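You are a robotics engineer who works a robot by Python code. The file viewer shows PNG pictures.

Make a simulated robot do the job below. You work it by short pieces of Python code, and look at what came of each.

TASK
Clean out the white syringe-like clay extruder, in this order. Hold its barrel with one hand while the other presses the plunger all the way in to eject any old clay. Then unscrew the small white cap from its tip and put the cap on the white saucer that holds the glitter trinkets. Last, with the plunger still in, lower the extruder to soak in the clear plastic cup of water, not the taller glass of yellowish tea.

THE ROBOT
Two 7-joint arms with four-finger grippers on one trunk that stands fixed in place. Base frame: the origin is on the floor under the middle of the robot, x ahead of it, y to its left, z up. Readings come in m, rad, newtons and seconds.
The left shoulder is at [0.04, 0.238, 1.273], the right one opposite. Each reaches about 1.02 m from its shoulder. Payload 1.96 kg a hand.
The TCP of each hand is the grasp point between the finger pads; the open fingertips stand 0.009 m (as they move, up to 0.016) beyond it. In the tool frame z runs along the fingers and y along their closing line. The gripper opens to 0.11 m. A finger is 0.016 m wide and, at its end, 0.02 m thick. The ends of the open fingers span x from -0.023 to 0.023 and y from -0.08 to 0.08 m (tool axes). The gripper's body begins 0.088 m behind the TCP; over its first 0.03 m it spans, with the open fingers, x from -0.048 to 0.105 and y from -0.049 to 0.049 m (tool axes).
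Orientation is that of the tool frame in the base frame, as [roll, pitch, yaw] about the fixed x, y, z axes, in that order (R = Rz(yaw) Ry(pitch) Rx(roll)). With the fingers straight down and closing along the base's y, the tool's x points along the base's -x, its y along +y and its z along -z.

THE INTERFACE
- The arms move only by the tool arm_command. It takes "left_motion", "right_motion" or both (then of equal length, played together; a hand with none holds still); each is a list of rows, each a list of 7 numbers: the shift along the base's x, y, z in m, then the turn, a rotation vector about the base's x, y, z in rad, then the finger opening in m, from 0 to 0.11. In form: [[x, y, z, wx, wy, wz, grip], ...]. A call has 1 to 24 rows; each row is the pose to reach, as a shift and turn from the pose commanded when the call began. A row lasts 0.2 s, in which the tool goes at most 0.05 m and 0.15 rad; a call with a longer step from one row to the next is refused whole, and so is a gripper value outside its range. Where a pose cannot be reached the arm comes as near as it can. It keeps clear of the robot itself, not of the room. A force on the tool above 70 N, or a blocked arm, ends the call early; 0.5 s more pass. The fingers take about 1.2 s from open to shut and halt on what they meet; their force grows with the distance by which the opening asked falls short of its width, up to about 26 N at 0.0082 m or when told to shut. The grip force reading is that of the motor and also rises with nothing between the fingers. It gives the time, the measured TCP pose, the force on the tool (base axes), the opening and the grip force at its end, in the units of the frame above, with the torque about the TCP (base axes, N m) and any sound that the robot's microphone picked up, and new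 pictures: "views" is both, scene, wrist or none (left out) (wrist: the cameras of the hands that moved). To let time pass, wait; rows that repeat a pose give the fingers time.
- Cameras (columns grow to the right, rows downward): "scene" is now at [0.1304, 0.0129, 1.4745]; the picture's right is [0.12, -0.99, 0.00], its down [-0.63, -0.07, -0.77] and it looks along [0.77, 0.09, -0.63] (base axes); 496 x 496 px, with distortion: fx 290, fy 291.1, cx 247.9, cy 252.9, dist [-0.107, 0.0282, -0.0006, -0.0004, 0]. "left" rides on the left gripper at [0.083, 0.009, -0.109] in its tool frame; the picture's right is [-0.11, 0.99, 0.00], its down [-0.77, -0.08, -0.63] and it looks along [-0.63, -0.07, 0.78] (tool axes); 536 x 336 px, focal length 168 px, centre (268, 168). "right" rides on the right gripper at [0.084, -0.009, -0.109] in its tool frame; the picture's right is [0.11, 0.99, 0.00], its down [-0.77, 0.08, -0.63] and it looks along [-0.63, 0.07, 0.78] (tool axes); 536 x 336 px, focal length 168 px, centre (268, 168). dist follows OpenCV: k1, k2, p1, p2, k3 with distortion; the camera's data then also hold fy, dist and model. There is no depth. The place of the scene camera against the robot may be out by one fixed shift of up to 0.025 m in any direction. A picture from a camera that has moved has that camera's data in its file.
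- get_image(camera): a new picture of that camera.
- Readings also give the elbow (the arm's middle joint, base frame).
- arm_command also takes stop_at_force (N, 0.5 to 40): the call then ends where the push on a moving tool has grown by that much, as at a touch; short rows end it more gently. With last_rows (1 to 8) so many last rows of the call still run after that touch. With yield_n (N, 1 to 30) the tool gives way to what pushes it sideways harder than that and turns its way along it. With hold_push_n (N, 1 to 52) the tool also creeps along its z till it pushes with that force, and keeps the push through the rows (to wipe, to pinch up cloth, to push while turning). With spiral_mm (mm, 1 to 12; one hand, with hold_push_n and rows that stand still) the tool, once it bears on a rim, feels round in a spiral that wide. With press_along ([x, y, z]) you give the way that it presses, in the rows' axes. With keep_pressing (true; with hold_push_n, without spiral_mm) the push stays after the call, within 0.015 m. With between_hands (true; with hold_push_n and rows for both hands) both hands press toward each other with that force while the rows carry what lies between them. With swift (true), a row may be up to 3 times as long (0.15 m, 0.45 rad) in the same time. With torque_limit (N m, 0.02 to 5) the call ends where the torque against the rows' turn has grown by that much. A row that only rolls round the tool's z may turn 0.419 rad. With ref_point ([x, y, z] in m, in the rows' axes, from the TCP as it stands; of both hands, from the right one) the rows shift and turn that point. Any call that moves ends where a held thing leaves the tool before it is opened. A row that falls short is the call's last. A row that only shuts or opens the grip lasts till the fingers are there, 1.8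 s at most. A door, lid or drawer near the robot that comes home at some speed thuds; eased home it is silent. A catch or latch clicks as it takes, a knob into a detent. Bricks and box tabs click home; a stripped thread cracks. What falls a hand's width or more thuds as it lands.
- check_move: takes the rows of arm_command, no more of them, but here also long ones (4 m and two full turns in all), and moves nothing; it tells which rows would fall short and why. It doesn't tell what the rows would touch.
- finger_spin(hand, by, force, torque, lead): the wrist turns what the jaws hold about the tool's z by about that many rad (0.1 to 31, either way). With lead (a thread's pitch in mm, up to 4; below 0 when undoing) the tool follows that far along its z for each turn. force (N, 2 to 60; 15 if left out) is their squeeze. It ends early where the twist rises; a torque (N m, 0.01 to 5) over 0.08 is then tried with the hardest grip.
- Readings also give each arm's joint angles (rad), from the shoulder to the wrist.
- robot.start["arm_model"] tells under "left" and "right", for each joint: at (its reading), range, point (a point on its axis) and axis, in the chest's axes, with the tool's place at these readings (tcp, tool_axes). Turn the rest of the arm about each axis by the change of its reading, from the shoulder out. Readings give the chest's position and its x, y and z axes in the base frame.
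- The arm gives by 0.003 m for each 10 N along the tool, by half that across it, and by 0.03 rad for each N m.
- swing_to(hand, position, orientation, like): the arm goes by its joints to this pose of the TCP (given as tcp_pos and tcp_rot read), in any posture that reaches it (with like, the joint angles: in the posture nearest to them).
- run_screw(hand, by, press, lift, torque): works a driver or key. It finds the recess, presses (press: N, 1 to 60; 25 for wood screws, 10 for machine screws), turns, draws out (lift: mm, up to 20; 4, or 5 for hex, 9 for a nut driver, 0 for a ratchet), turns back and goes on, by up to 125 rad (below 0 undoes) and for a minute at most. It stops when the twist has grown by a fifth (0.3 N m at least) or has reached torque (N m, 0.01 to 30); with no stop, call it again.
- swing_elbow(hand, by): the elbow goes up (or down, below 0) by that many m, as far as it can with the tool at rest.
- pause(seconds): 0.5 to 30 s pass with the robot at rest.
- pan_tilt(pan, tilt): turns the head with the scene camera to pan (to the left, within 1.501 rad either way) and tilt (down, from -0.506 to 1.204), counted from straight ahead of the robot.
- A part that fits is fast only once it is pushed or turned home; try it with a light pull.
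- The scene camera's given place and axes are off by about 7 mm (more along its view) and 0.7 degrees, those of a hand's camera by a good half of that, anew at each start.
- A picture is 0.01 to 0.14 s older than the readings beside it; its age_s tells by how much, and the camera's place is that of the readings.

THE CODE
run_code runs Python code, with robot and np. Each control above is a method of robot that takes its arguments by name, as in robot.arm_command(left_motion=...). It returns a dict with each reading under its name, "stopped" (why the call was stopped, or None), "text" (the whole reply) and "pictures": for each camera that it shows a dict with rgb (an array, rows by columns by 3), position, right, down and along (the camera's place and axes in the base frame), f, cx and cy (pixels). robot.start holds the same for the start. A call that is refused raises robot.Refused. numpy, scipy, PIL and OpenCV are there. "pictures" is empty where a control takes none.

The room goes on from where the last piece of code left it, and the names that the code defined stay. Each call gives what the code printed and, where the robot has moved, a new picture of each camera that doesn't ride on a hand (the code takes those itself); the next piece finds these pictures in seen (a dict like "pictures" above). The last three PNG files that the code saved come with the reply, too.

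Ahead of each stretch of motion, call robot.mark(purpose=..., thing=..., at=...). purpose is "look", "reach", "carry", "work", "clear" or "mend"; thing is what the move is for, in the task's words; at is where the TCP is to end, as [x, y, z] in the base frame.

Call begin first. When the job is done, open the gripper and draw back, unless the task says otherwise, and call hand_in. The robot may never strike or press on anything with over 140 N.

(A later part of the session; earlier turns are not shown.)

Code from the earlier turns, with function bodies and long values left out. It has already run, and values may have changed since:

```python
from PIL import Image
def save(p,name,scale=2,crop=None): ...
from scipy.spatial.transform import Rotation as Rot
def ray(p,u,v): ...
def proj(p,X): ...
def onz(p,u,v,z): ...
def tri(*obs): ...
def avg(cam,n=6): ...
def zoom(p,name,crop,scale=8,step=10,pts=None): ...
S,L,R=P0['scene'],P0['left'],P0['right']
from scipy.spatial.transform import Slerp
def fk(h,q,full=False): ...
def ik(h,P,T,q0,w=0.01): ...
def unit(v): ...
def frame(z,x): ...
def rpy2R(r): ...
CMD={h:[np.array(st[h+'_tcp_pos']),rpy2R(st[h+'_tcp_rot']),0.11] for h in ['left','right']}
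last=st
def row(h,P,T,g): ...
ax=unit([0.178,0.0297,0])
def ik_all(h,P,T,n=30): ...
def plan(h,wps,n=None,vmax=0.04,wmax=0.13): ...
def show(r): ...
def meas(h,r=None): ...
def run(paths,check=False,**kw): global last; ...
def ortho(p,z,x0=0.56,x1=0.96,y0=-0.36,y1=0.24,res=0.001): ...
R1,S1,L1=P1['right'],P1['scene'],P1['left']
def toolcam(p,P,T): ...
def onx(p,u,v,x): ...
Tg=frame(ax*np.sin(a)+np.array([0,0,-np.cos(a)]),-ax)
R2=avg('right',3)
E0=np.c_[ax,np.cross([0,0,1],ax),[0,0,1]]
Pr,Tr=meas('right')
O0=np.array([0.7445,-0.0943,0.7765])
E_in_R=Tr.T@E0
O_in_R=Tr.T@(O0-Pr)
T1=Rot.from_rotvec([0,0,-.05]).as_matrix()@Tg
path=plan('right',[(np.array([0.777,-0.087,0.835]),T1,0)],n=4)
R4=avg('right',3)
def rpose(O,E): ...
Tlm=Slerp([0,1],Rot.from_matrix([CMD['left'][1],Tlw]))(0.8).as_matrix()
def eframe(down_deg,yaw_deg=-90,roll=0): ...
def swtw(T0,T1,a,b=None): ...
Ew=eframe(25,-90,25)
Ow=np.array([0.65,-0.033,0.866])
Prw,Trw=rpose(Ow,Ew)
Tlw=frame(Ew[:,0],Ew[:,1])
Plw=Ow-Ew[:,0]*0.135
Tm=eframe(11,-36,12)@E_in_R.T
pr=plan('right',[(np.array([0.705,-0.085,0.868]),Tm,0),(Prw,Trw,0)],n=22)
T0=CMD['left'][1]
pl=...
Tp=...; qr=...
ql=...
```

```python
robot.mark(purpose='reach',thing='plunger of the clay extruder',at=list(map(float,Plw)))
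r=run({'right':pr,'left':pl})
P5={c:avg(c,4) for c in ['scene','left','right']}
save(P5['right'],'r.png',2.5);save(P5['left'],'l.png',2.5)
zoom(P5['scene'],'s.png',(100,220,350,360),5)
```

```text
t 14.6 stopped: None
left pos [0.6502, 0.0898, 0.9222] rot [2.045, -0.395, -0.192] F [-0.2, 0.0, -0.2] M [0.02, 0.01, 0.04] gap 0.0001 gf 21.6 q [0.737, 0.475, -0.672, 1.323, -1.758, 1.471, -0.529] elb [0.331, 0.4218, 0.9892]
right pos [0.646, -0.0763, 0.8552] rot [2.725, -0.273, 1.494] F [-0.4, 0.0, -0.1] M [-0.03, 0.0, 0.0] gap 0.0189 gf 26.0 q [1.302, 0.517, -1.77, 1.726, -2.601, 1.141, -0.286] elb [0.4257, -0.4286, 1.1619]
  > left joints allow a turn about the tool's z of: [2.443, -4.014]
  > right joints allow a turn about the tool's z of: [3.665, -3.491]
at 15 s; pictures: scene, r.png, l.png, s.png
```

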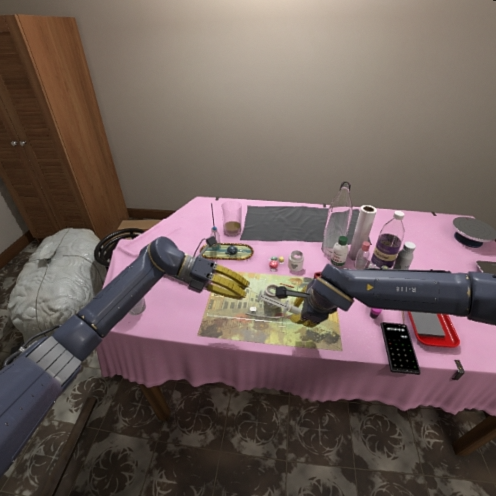

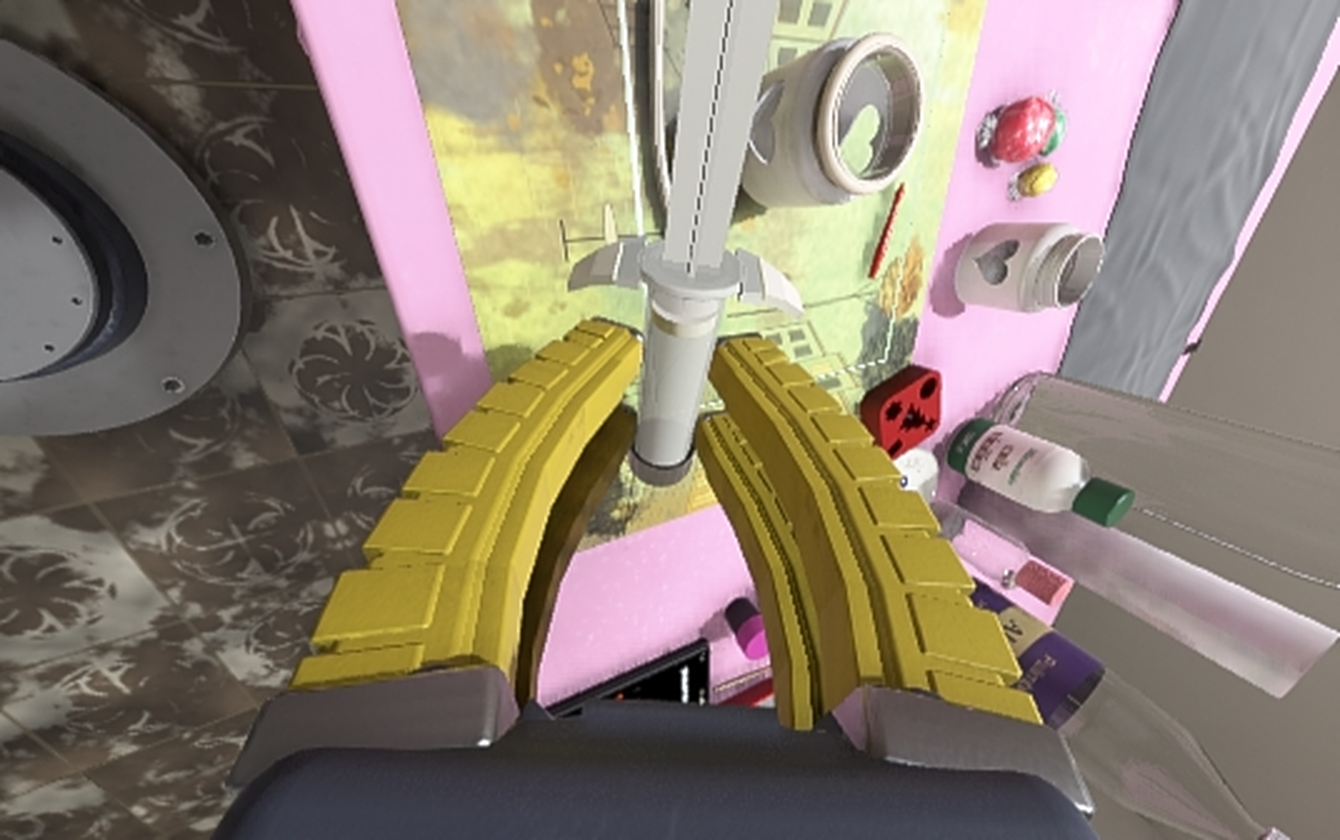

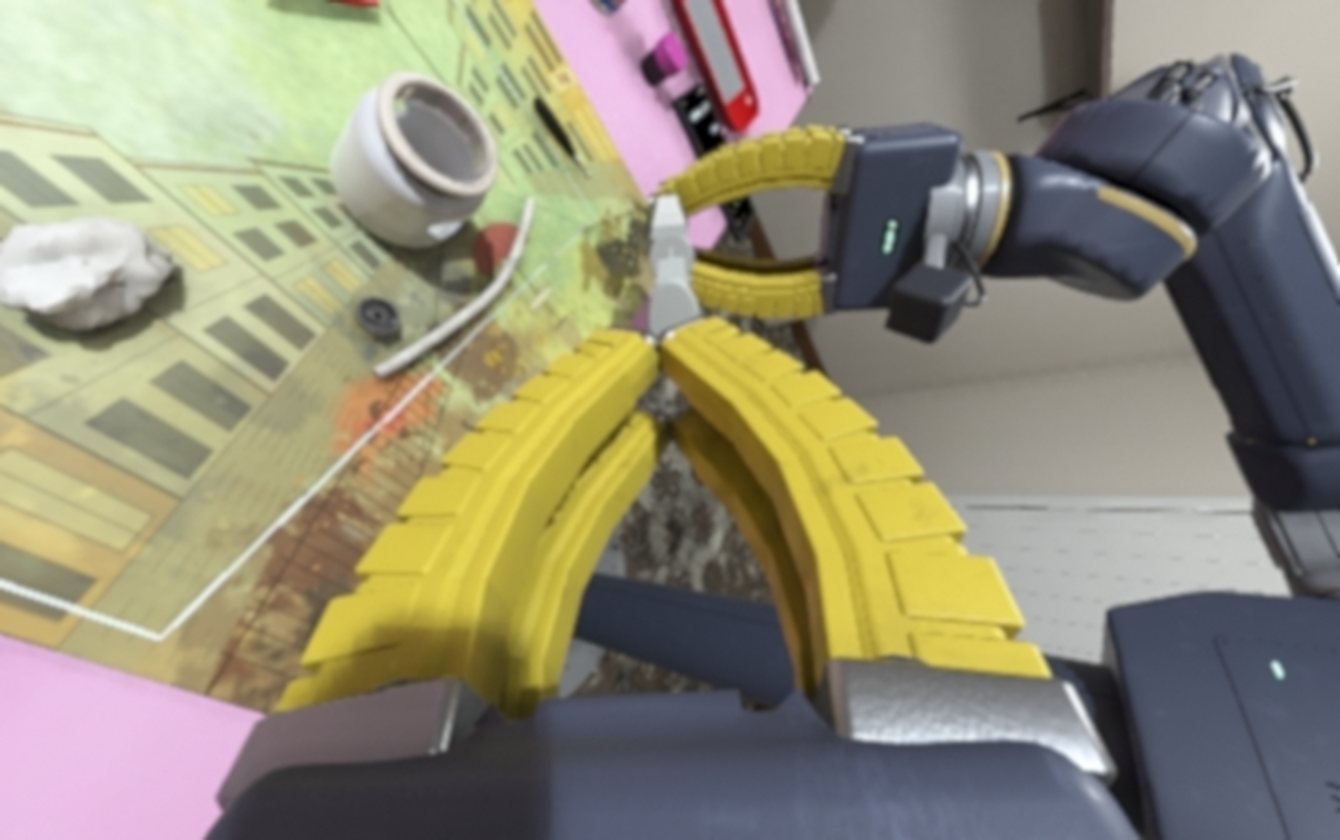

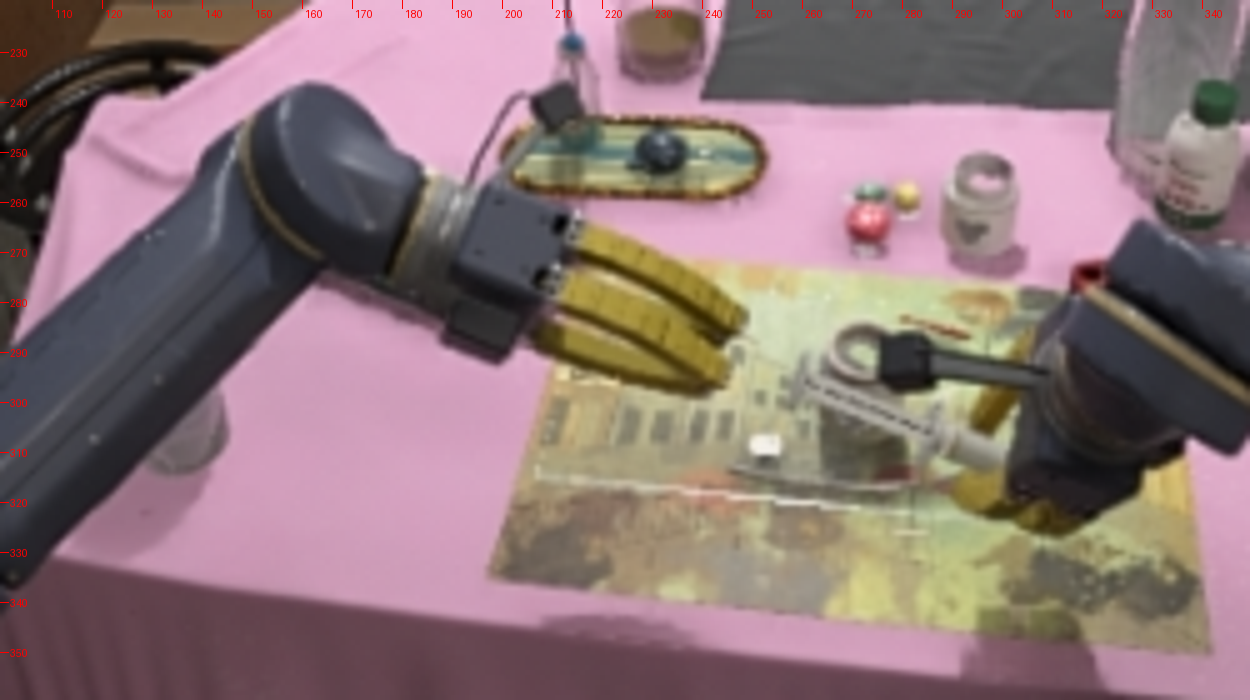

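```python
Pl,Tl=meas('left');Pr,Tr=meas('right')
O=Pr+Tr@O_in_R;E=Tr@E_in_R
Lt=toolcam(P5['left'],Pl,Tl)
model=[O+E@np.array(v) for v in [[0,0,0],[-.087,0,0],[-.087,.018,0],[-.087,-.018,0],[.009,.0315,0],[.009,-.0315,0],[-.04,0,0]]]
tips=[Pl+Tl@np.array(v) for v in [[.023,0,.008],[.007,0,.008],[-.007,0,.008],[-.023,0,.008]]]
zoom(P5['left'],'l.png',(220,65,320,185),9,pts=model+tips)
zoom(P5['scene'],'s.png',(225,270,315,330),12,pts=model+tips)
zoom(P5['right'],'r.png',(160,0,380,215),5,pts=model)
```

```text
at 15 s; pictures: l.png, s.png, r.png
```

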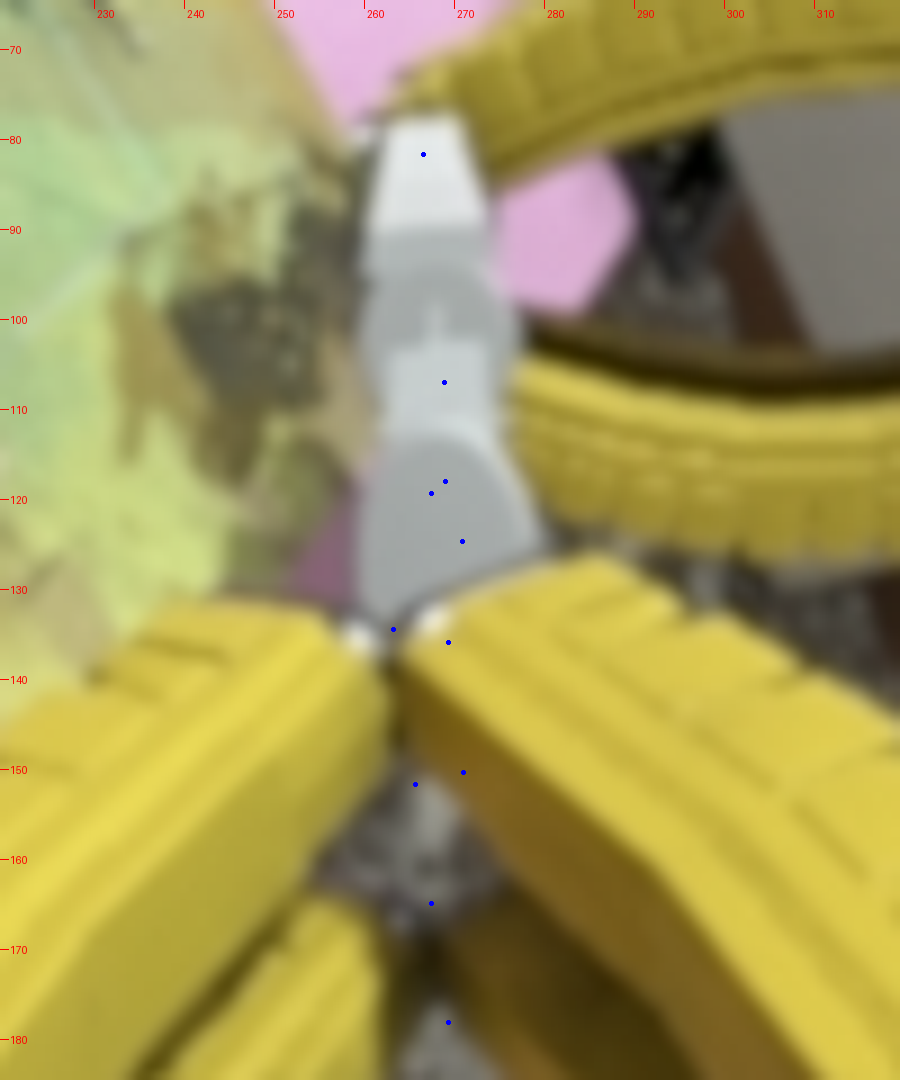

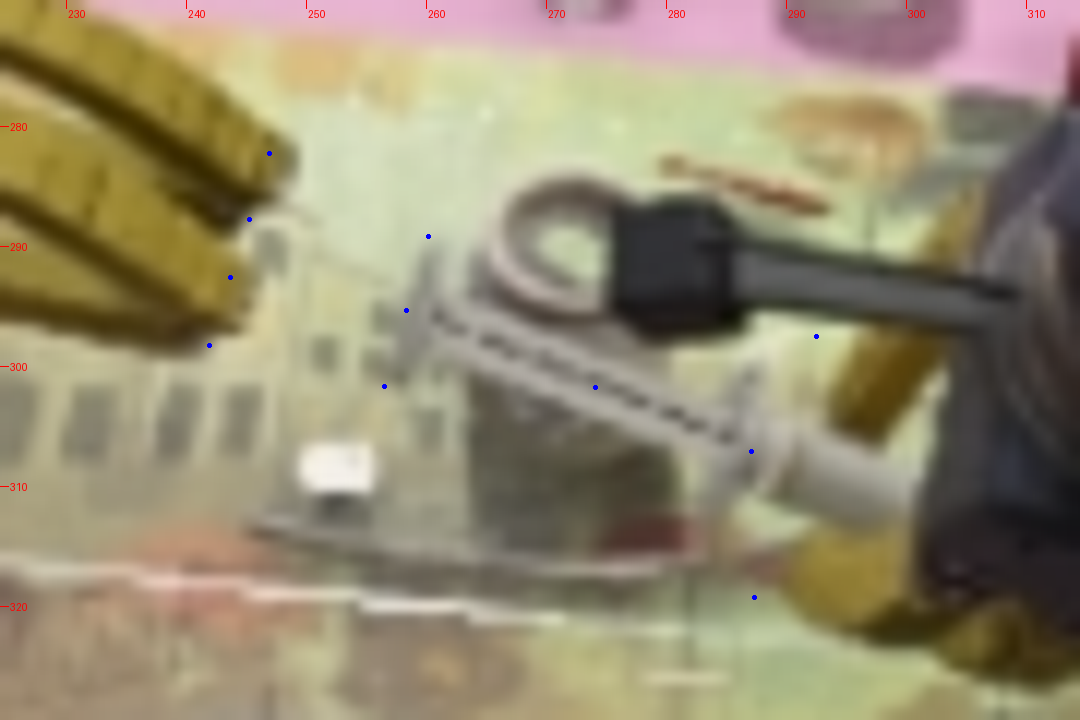

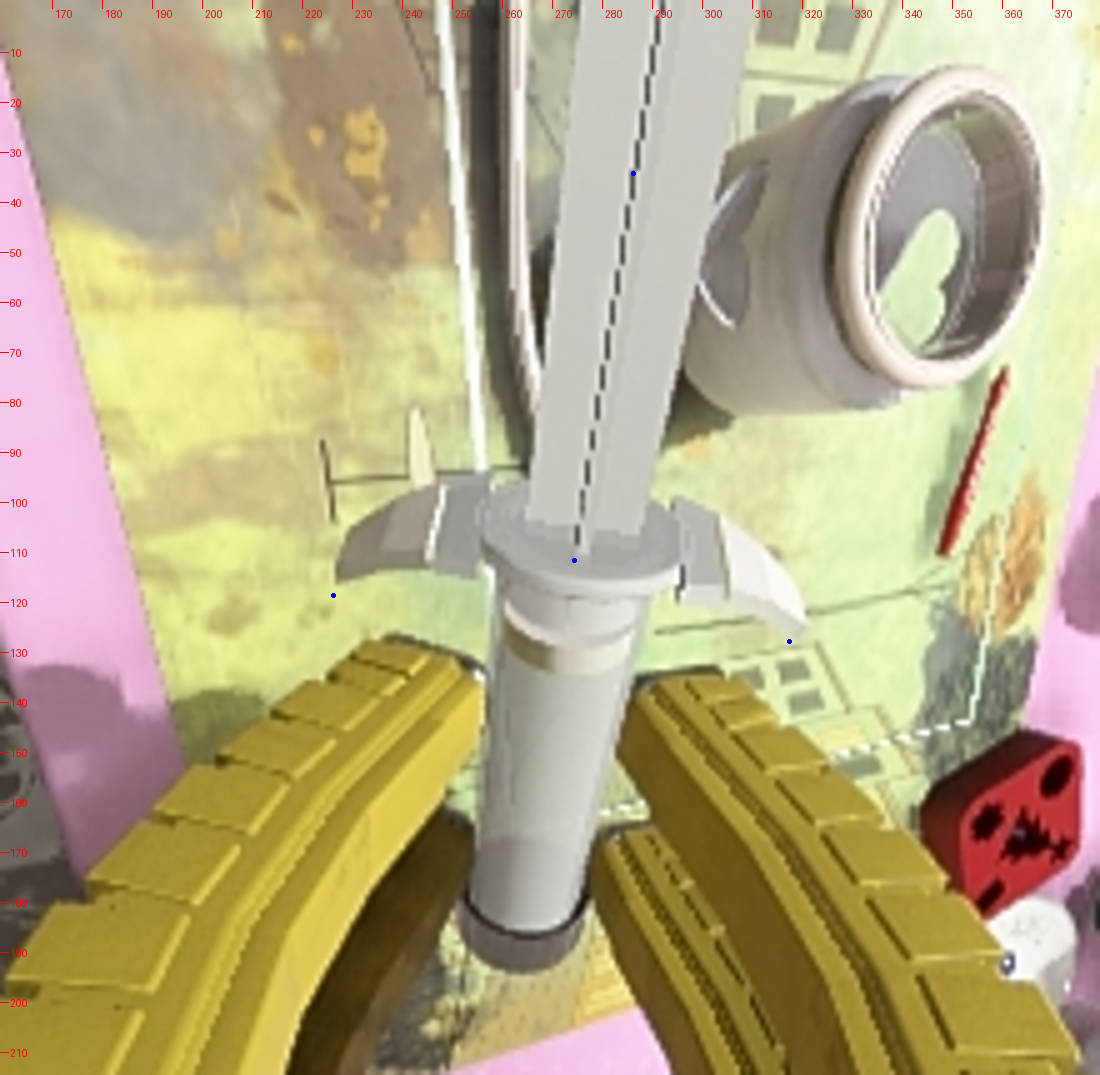

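```python
views=[('right',R1),('right',R),('right',R2),('right',R4),('right',P5['right']),('left',L),('left',P5['left']),('scene',S1),('scene',P5['scene'])]
Z=0.764
os_=[ortho(p,Z) for _,p in views]
Image.fromarray(np.vstack([np.hstack(os_[0:3]),np.hstack(os_[3:6]),np.hstack(os_[6:9])])).save('o.png')
body=[Pr+Tr@np.array(v) for v in [[.023,.049,-.088],[.023,-.049,-.088],[.023,0,-.088],[.023,.03,0],[.023,-.03,0],[.023,.0095,0.008],[.023,-.0095,0.008]]]
zoom(P5['left'],'l.png',(240,35,400,145),8,pts=model+body)
```

```text
at 15 s; pictures: o.png, l.png
```

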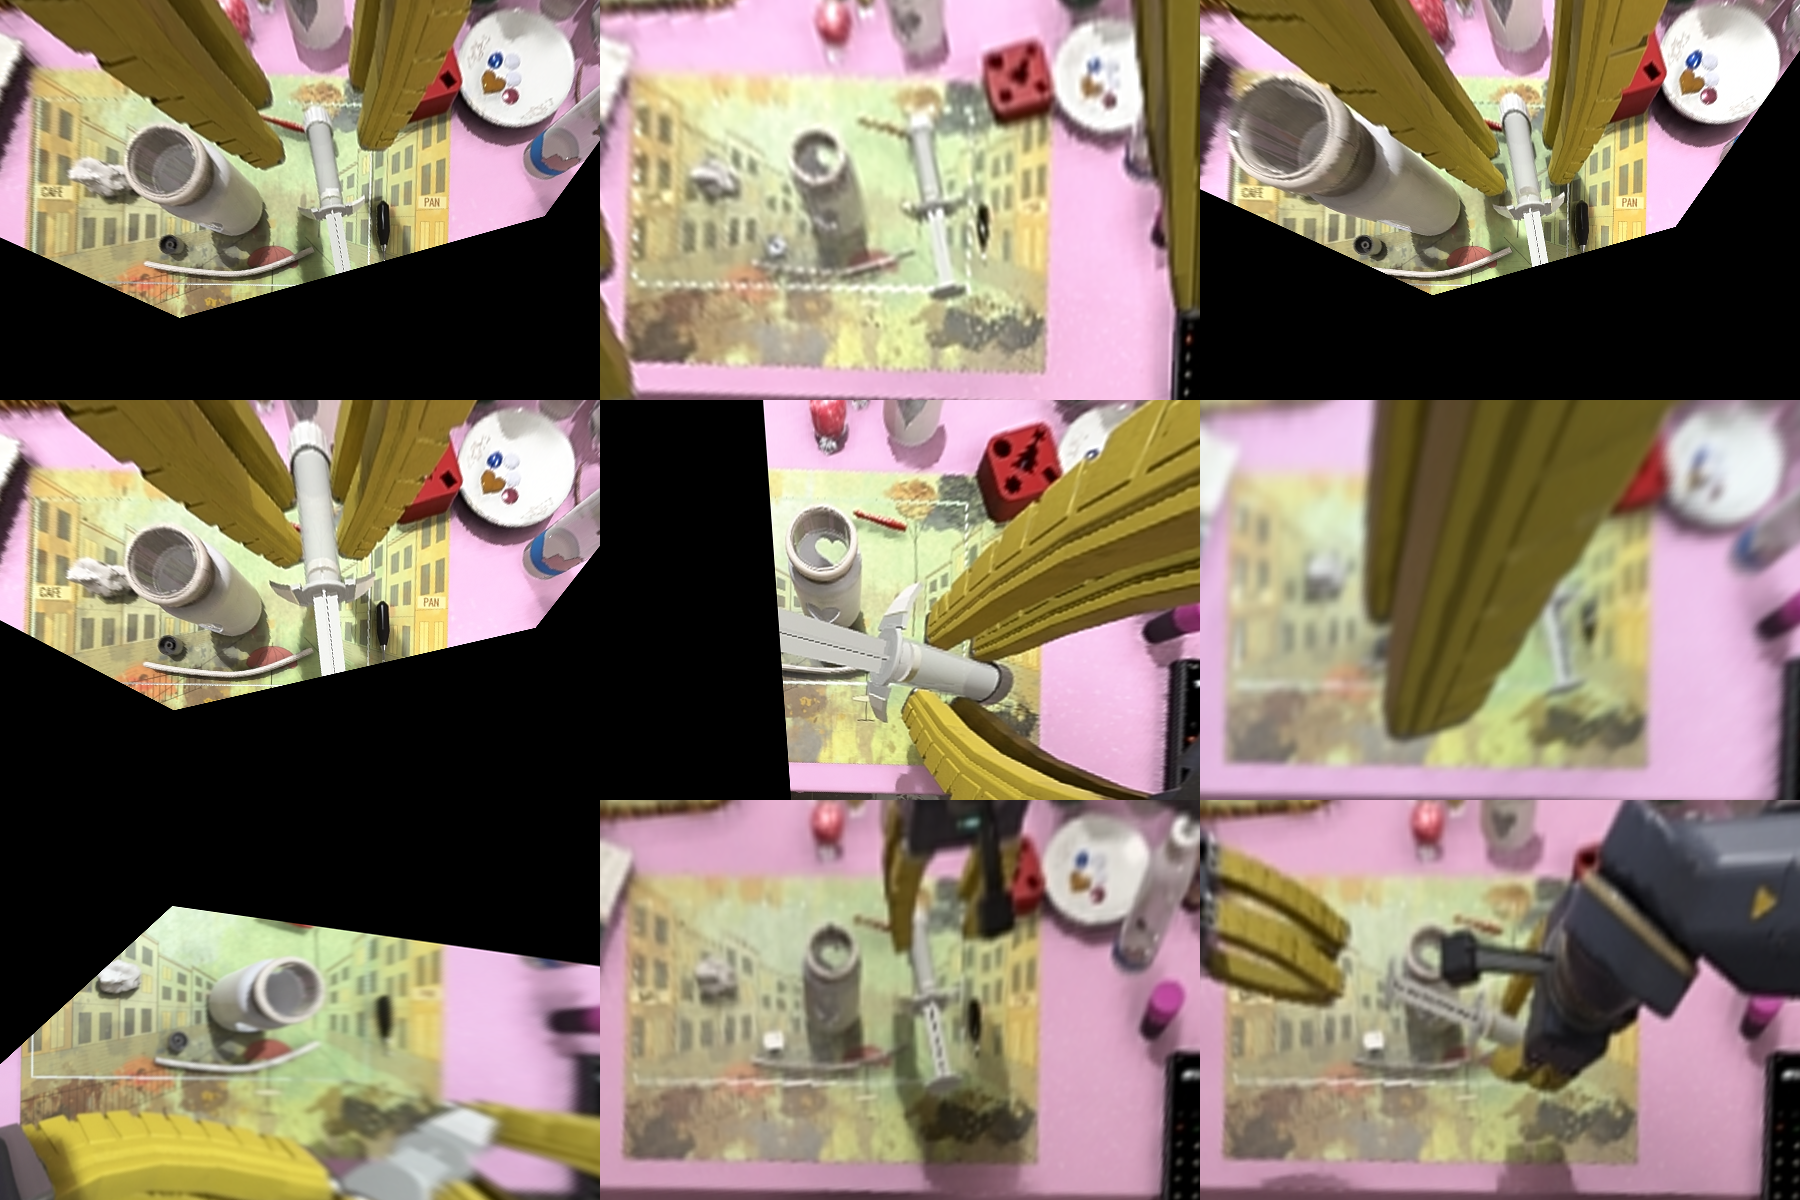

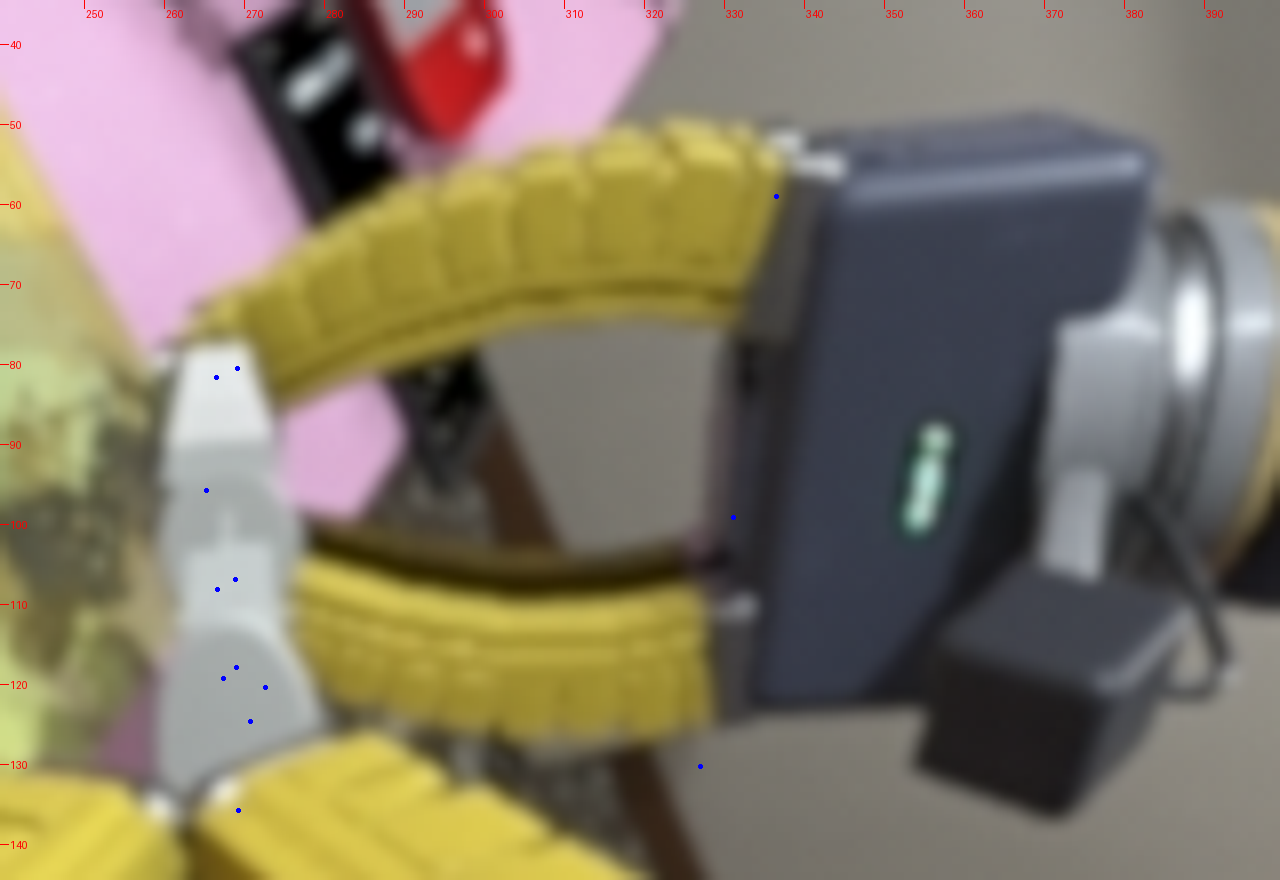

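```python
e=Ew[:,0]
robot.mark(purpose='work',thing='plunger of the clay extruder',at=list(map(float,Ow-e*0.03)))
off=Ew[:,1]*0.0015
path=[(Ow+e*s+off*min(1,(i+1)/4),Tlw,0.0) for i,s in enumerate(np.linspace(-.130,-.085,10))]
r=run({'left':path},stop_at_force=14)
P6={c:avg(c,3) for c in ['scene','left','right']}
zoom(P6['left'],'l.png',(220,65,320,185),8)
zoom(P6['scene'],'s.png',(225,270,315,330),12)
zoom(P6['right'],'r.png',(160,0,380,215),5)
```

```text
t 17.1 stopped: None
left pos [0.6498, 0.044, 0.9026] rot [2.047, -0.394, -0.197] F [-1.1, 1.2, 1.5] M [-0.04, 0.04, -0.02] gap 0.0001 gf 22.8 q [0.733, 0.403, -0.703, 1.295, -1.785, 1.412, -0.503] elb [0.3392, 0.3889, 0.9804]
right pos [0.6461, -0.0768, 0.8547] rot [2.725, -0.273, 1.494] F [-0.3, -2.5, -0.4] M [0.02, 0.04, -0.05] gap 0.0189 gf 26.1 q [1.302, 0.517, -1.772, 1.724, -2.599, 1.141, -0.286] elb [0.4257, -0.4286, 1.1619]
  > left joints allow a turn about the tool's z of: [2.443, -3.84]
at 17 s; pictures: scene, l.png, s.png, r.png
```

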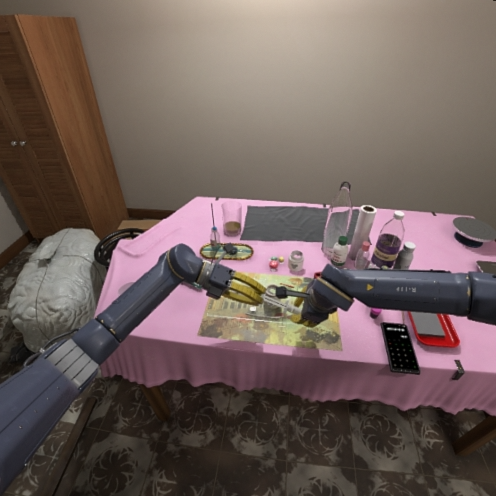

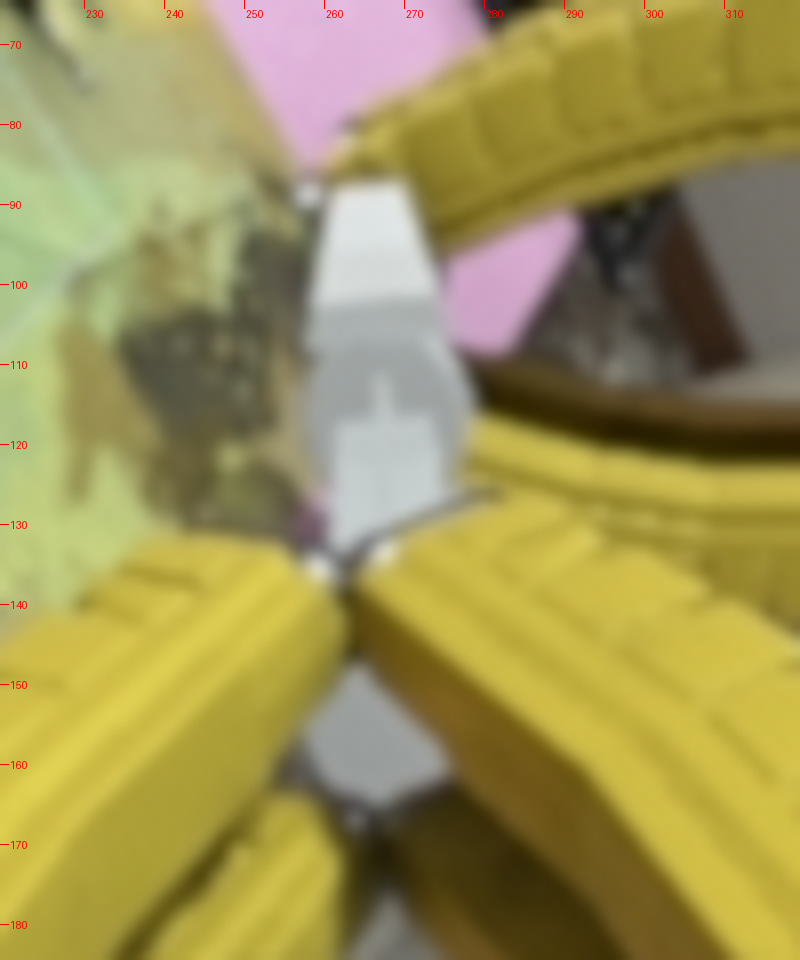

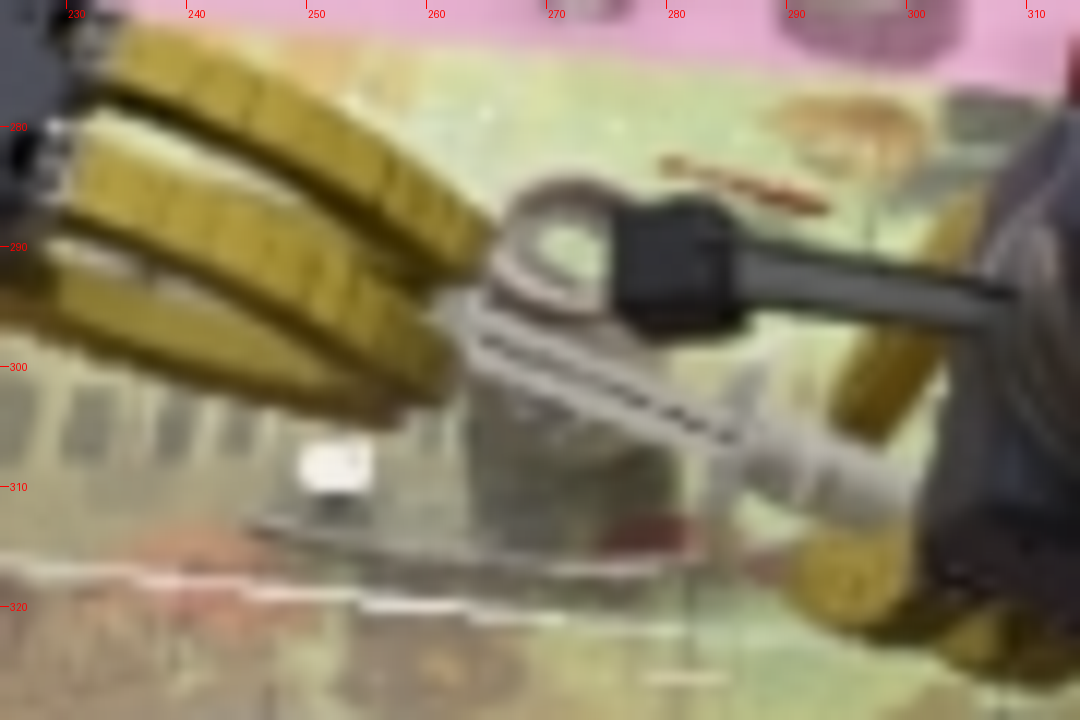

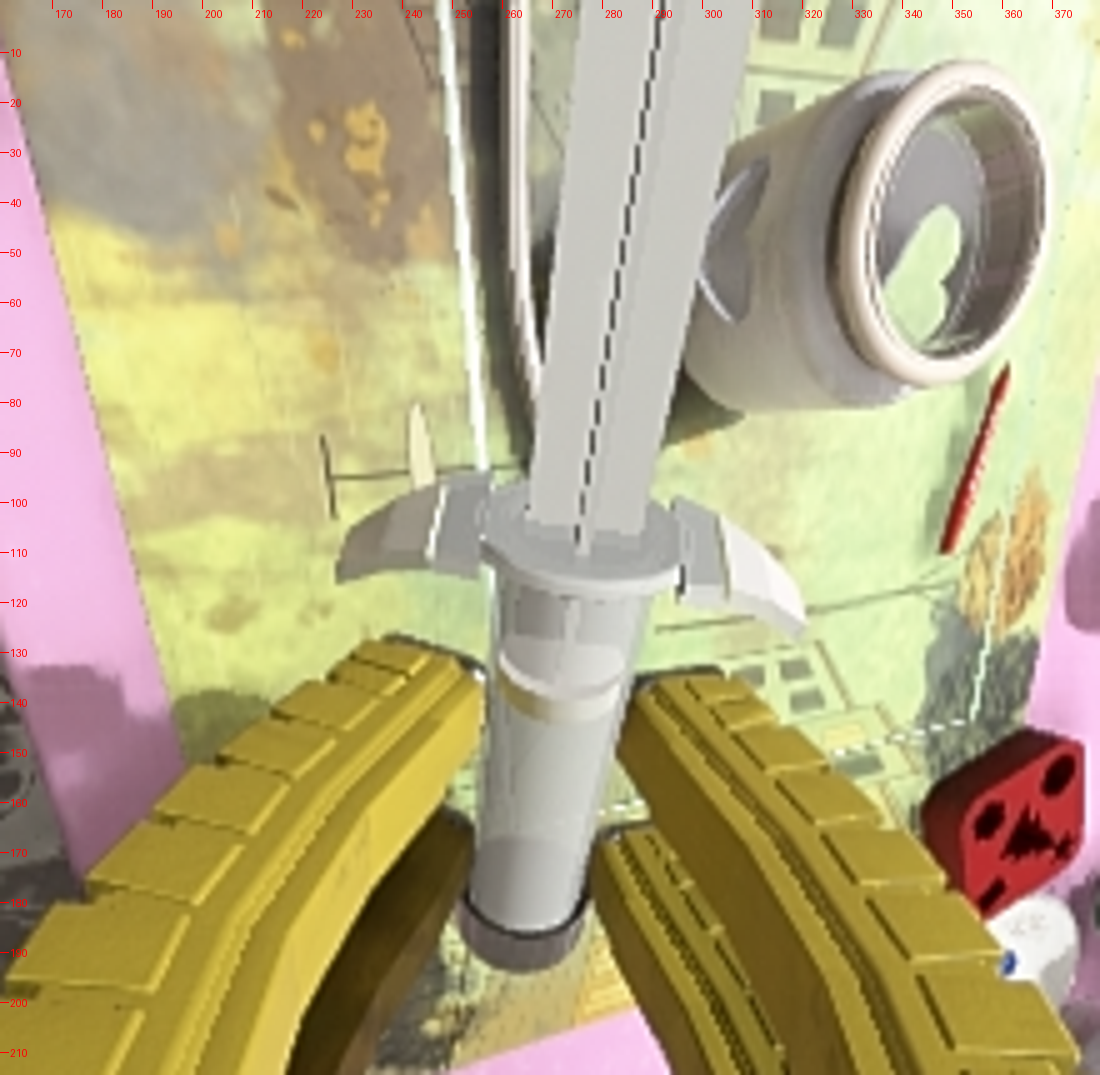

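```python
robot.mark(purpose='work',thing='plunger of the clay extruder',at=list(map(float,Ow-e*0.02)))
path=[(Ow+e*s+off,Tlw,0.0) for s in np.r_[np.linspace(-.080,-.040,9),np.linspace(-.038,-.010,15)]]
r=run({'left':path},stop_at_force=8)
print('s',(meas('left')[0]-Ow)@Ew,(meas('right')[0]-Prw)@Ew)
P7={c:avg(c,3) for c in ['scene','left','right']}
zoom(P7['left'],'l.png',(220,65,320,185),8)
zoom(P7['scene'],'s.png',(245,270,345,350),12)
zoom(P7['right'],'r.png',(160,0,380,215),5)
```

```text
t 21.7 stopped: stopped in row 20 (left hand): the force on the tool changed by as much as was asked; the commanded pose now lies on the row's line, as far along as the tool got
left pos [0.6506, -0.0104, 0.8757] rot [2.046, -0.393, -0.193] F [0.1, 3.0, 0.9] M [0.01, 0.0, -0.05] gap 0.0001 gf 22.0 q [0.73, 0.312, -0.742, 1.232, -1.81, 1.34, -0.492] elb [0.3439, 0.3552, 0.9684]
right pos [0.6465, -0.0798, 0.8525] rot [2.727, -0.269, 1.49] F [0.8, -2.9, -1.8] M [0.04, 0.01, -0.03] gap 0.0189 gf 27.0 q [1.302, 0.52, -1.773, 1.723, -2.599, 1.141, -0.288] elb [0.4249, -0.4326, 1.1615]
  > left joints allow a turn about the tool's z of: [2.443, -3.84]
  > stopped in row 20 (left hand): the force on the tool changed by as much as was asked; the commanded pose now lies on the row's line, as far along as the tool got
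s [-0.0246  0.0002 -0.0009] [0.0038 0.     0.0007]
at 22 s; pictures: scene, l.png, s.png, r.png
```

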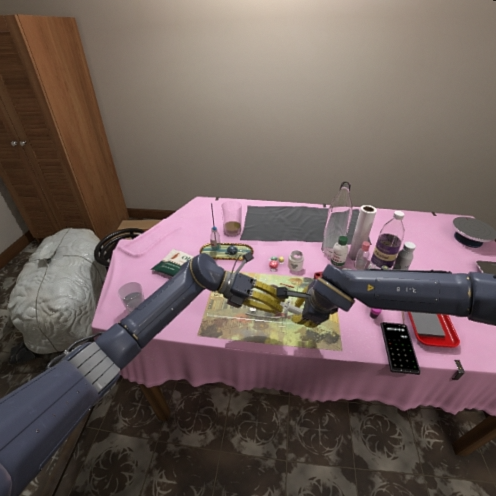

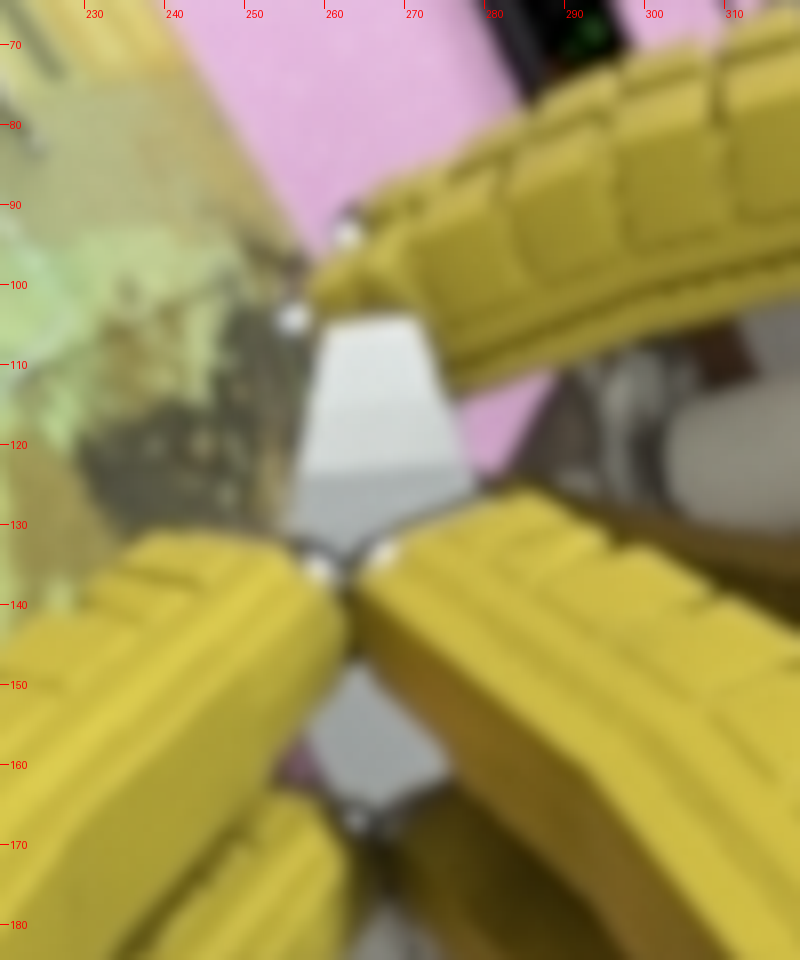

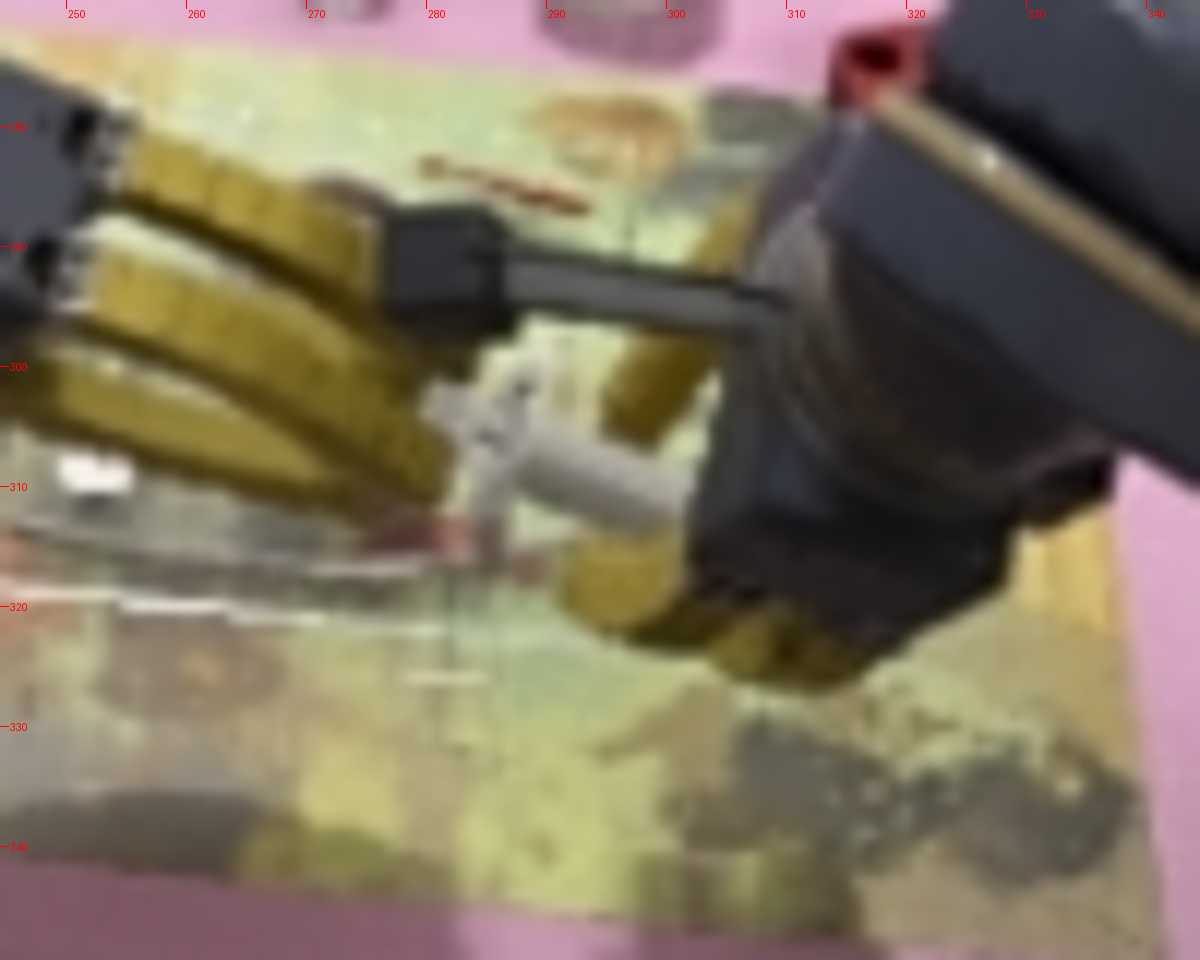

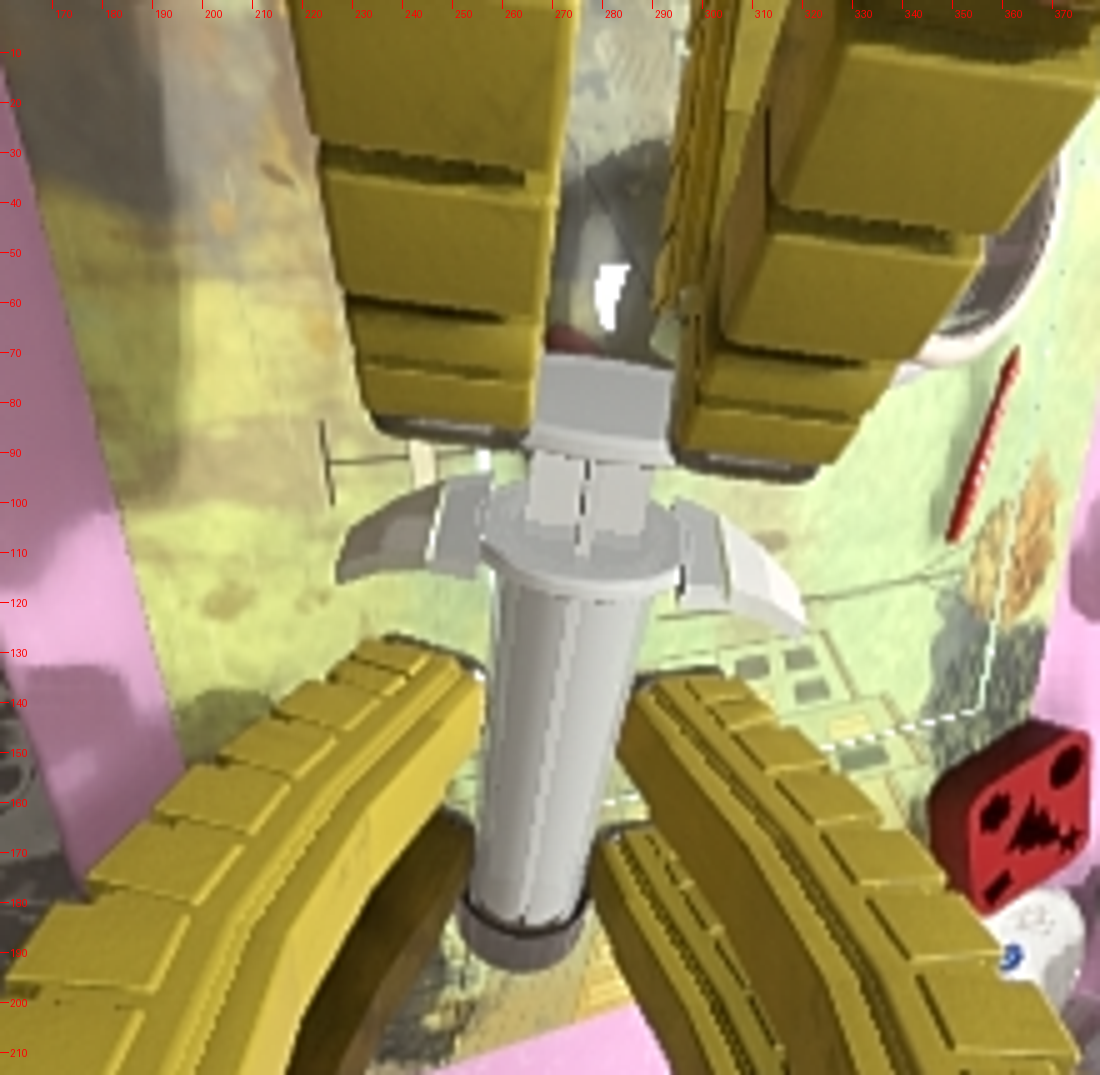

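```python
def ecam(p,O,E): return toolcam(p,O,E)
Pr,Tr=meas('right');O=Pr+Tr@O_in_R;E=Tr@E_in_R
Re=ecam(P7['right'],O,E)
for n,u,v,z in [('collar rear top',275.5,115.5,.0125),('collar front top',275.5,118.7,.0125),('piston front P5',273,134.3,.009),('piston front P6',272,144,.009),('piston rear P6',272,137,.009),('cap rear top',265,187,.012),('cap front top',264,194,.012),('pad rear top',279,87,.0095),('pad front top',279,90.5,.0095),('rib/collar',276,110.3,.0075),('rib l',265.3,103.7,0),('rib r',288.3,106.3,0),('Lfing in l',265.5,88.5,.02),('Lfing in r',294.5,92,.02)]:
    print(n,onz(Re,u,v,z))
zoom(P7['right'],'r.png',(235,160,295,205),16)
```

```text
collar rear top [-0.0018 -0.0001  0.0125]
collar front top [0.0003 0.0002 0.0125]
piston front P5 [0.0147 0.0006 0.009 ]
piston front P6 [0.0234 0.001  0.009 ]
piston rear P6 [0.0171 0.0002 0.009 ]
cap rear top [0.0738 0.0009 0.012 ]
cap front top [0.086  0.0011 0.012 ]
pad rear top [-0.017  -0.0004  0.0095]
pad front top [-0.0152 -0.0001  0.0095]
rib/collar [-0.0023  0.0002  0.0075]
rib l [-0.0017 -0.0065  0.    ]
rib r [-0.0016  0.0084  0.    ]
Lfing in l [-0.0201 -0.0077  0.02  ]
Lfing in r [-0.0201  0.0063  0.02  ]
at 22 s; pictures: r.png
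```

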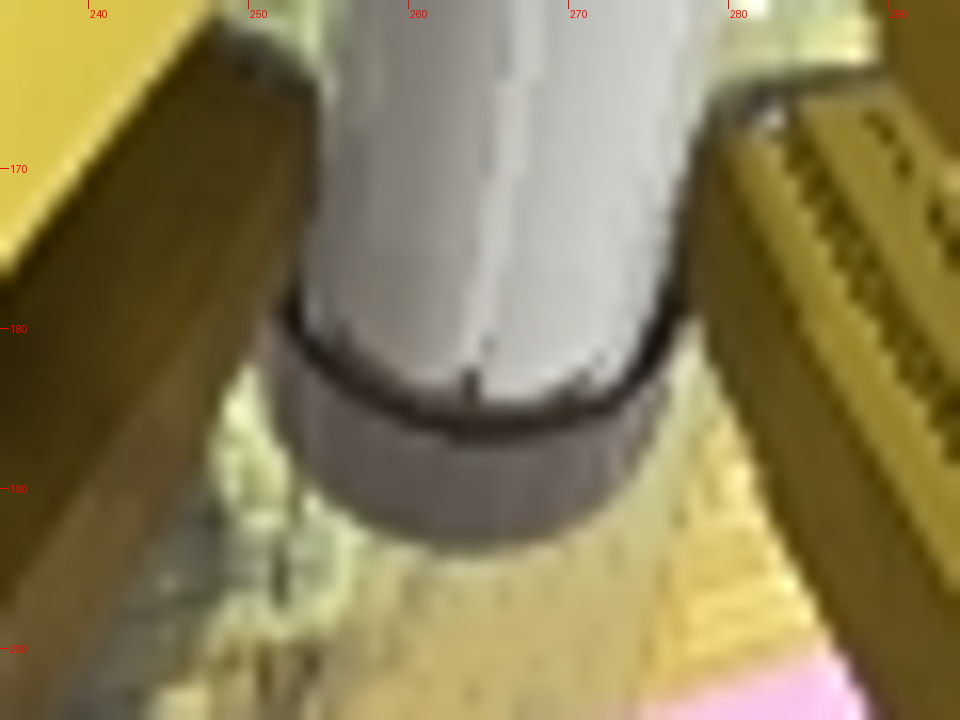

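```python
CMD['left']=[Ow+e*(-0.024)+off,Tlw,0.0]
path=[(CMD['left'][0]+e*d,Tlw,0.0) for d in [.002,.004,.006]]
r=run({'left':path},stop_at_force=18)
print('s',(meas('left')[0]-Ow)@Ew,(meas('right')[0]-Prw)@Ew)
P8={c:avg(c,3) for c in ['scene','left','right']}
zoom(P8['right'],'r.png',(160,0,380,215),5)
zoom(P8['scene'],'s.png',(100,265,170,335),12)
```

```text
t 22.7 stopped: None
left pos [0.6492, -0.0121, 0.8752] rot [2.049, -0.394, -0.194] F [0.3, 6.4, 3.1] M [-0.06, -0.01, -0.03] gap 0.0001 gf 23.1 q [0.728, 0.307, -0.742, 1.23, -1.812, 1.337, -0.49] elb [0.3463, 0.351, 0.9716]
right pos [0.6471, -0.0819, 0.851] rot [2.727, -0.266, 1.49] F [-0.4, -5.7, -2.6] M [0.0, -0.03, -0.03] gap 0.0191 gf 26.6 q [1.3, 0.522, -1.773, 1.721, -2.599, 1.141, -0.29] elb [0.4247, -0.4289, 1.1601]
  > left joints allow a turn about the tool's z of: [2.443, -3.84]
s [-0.0228 -0.0009 -0.0001] [0.0064 0.0004 0.    ]
at 23 s; pictures: scene, r.png, s.png
```

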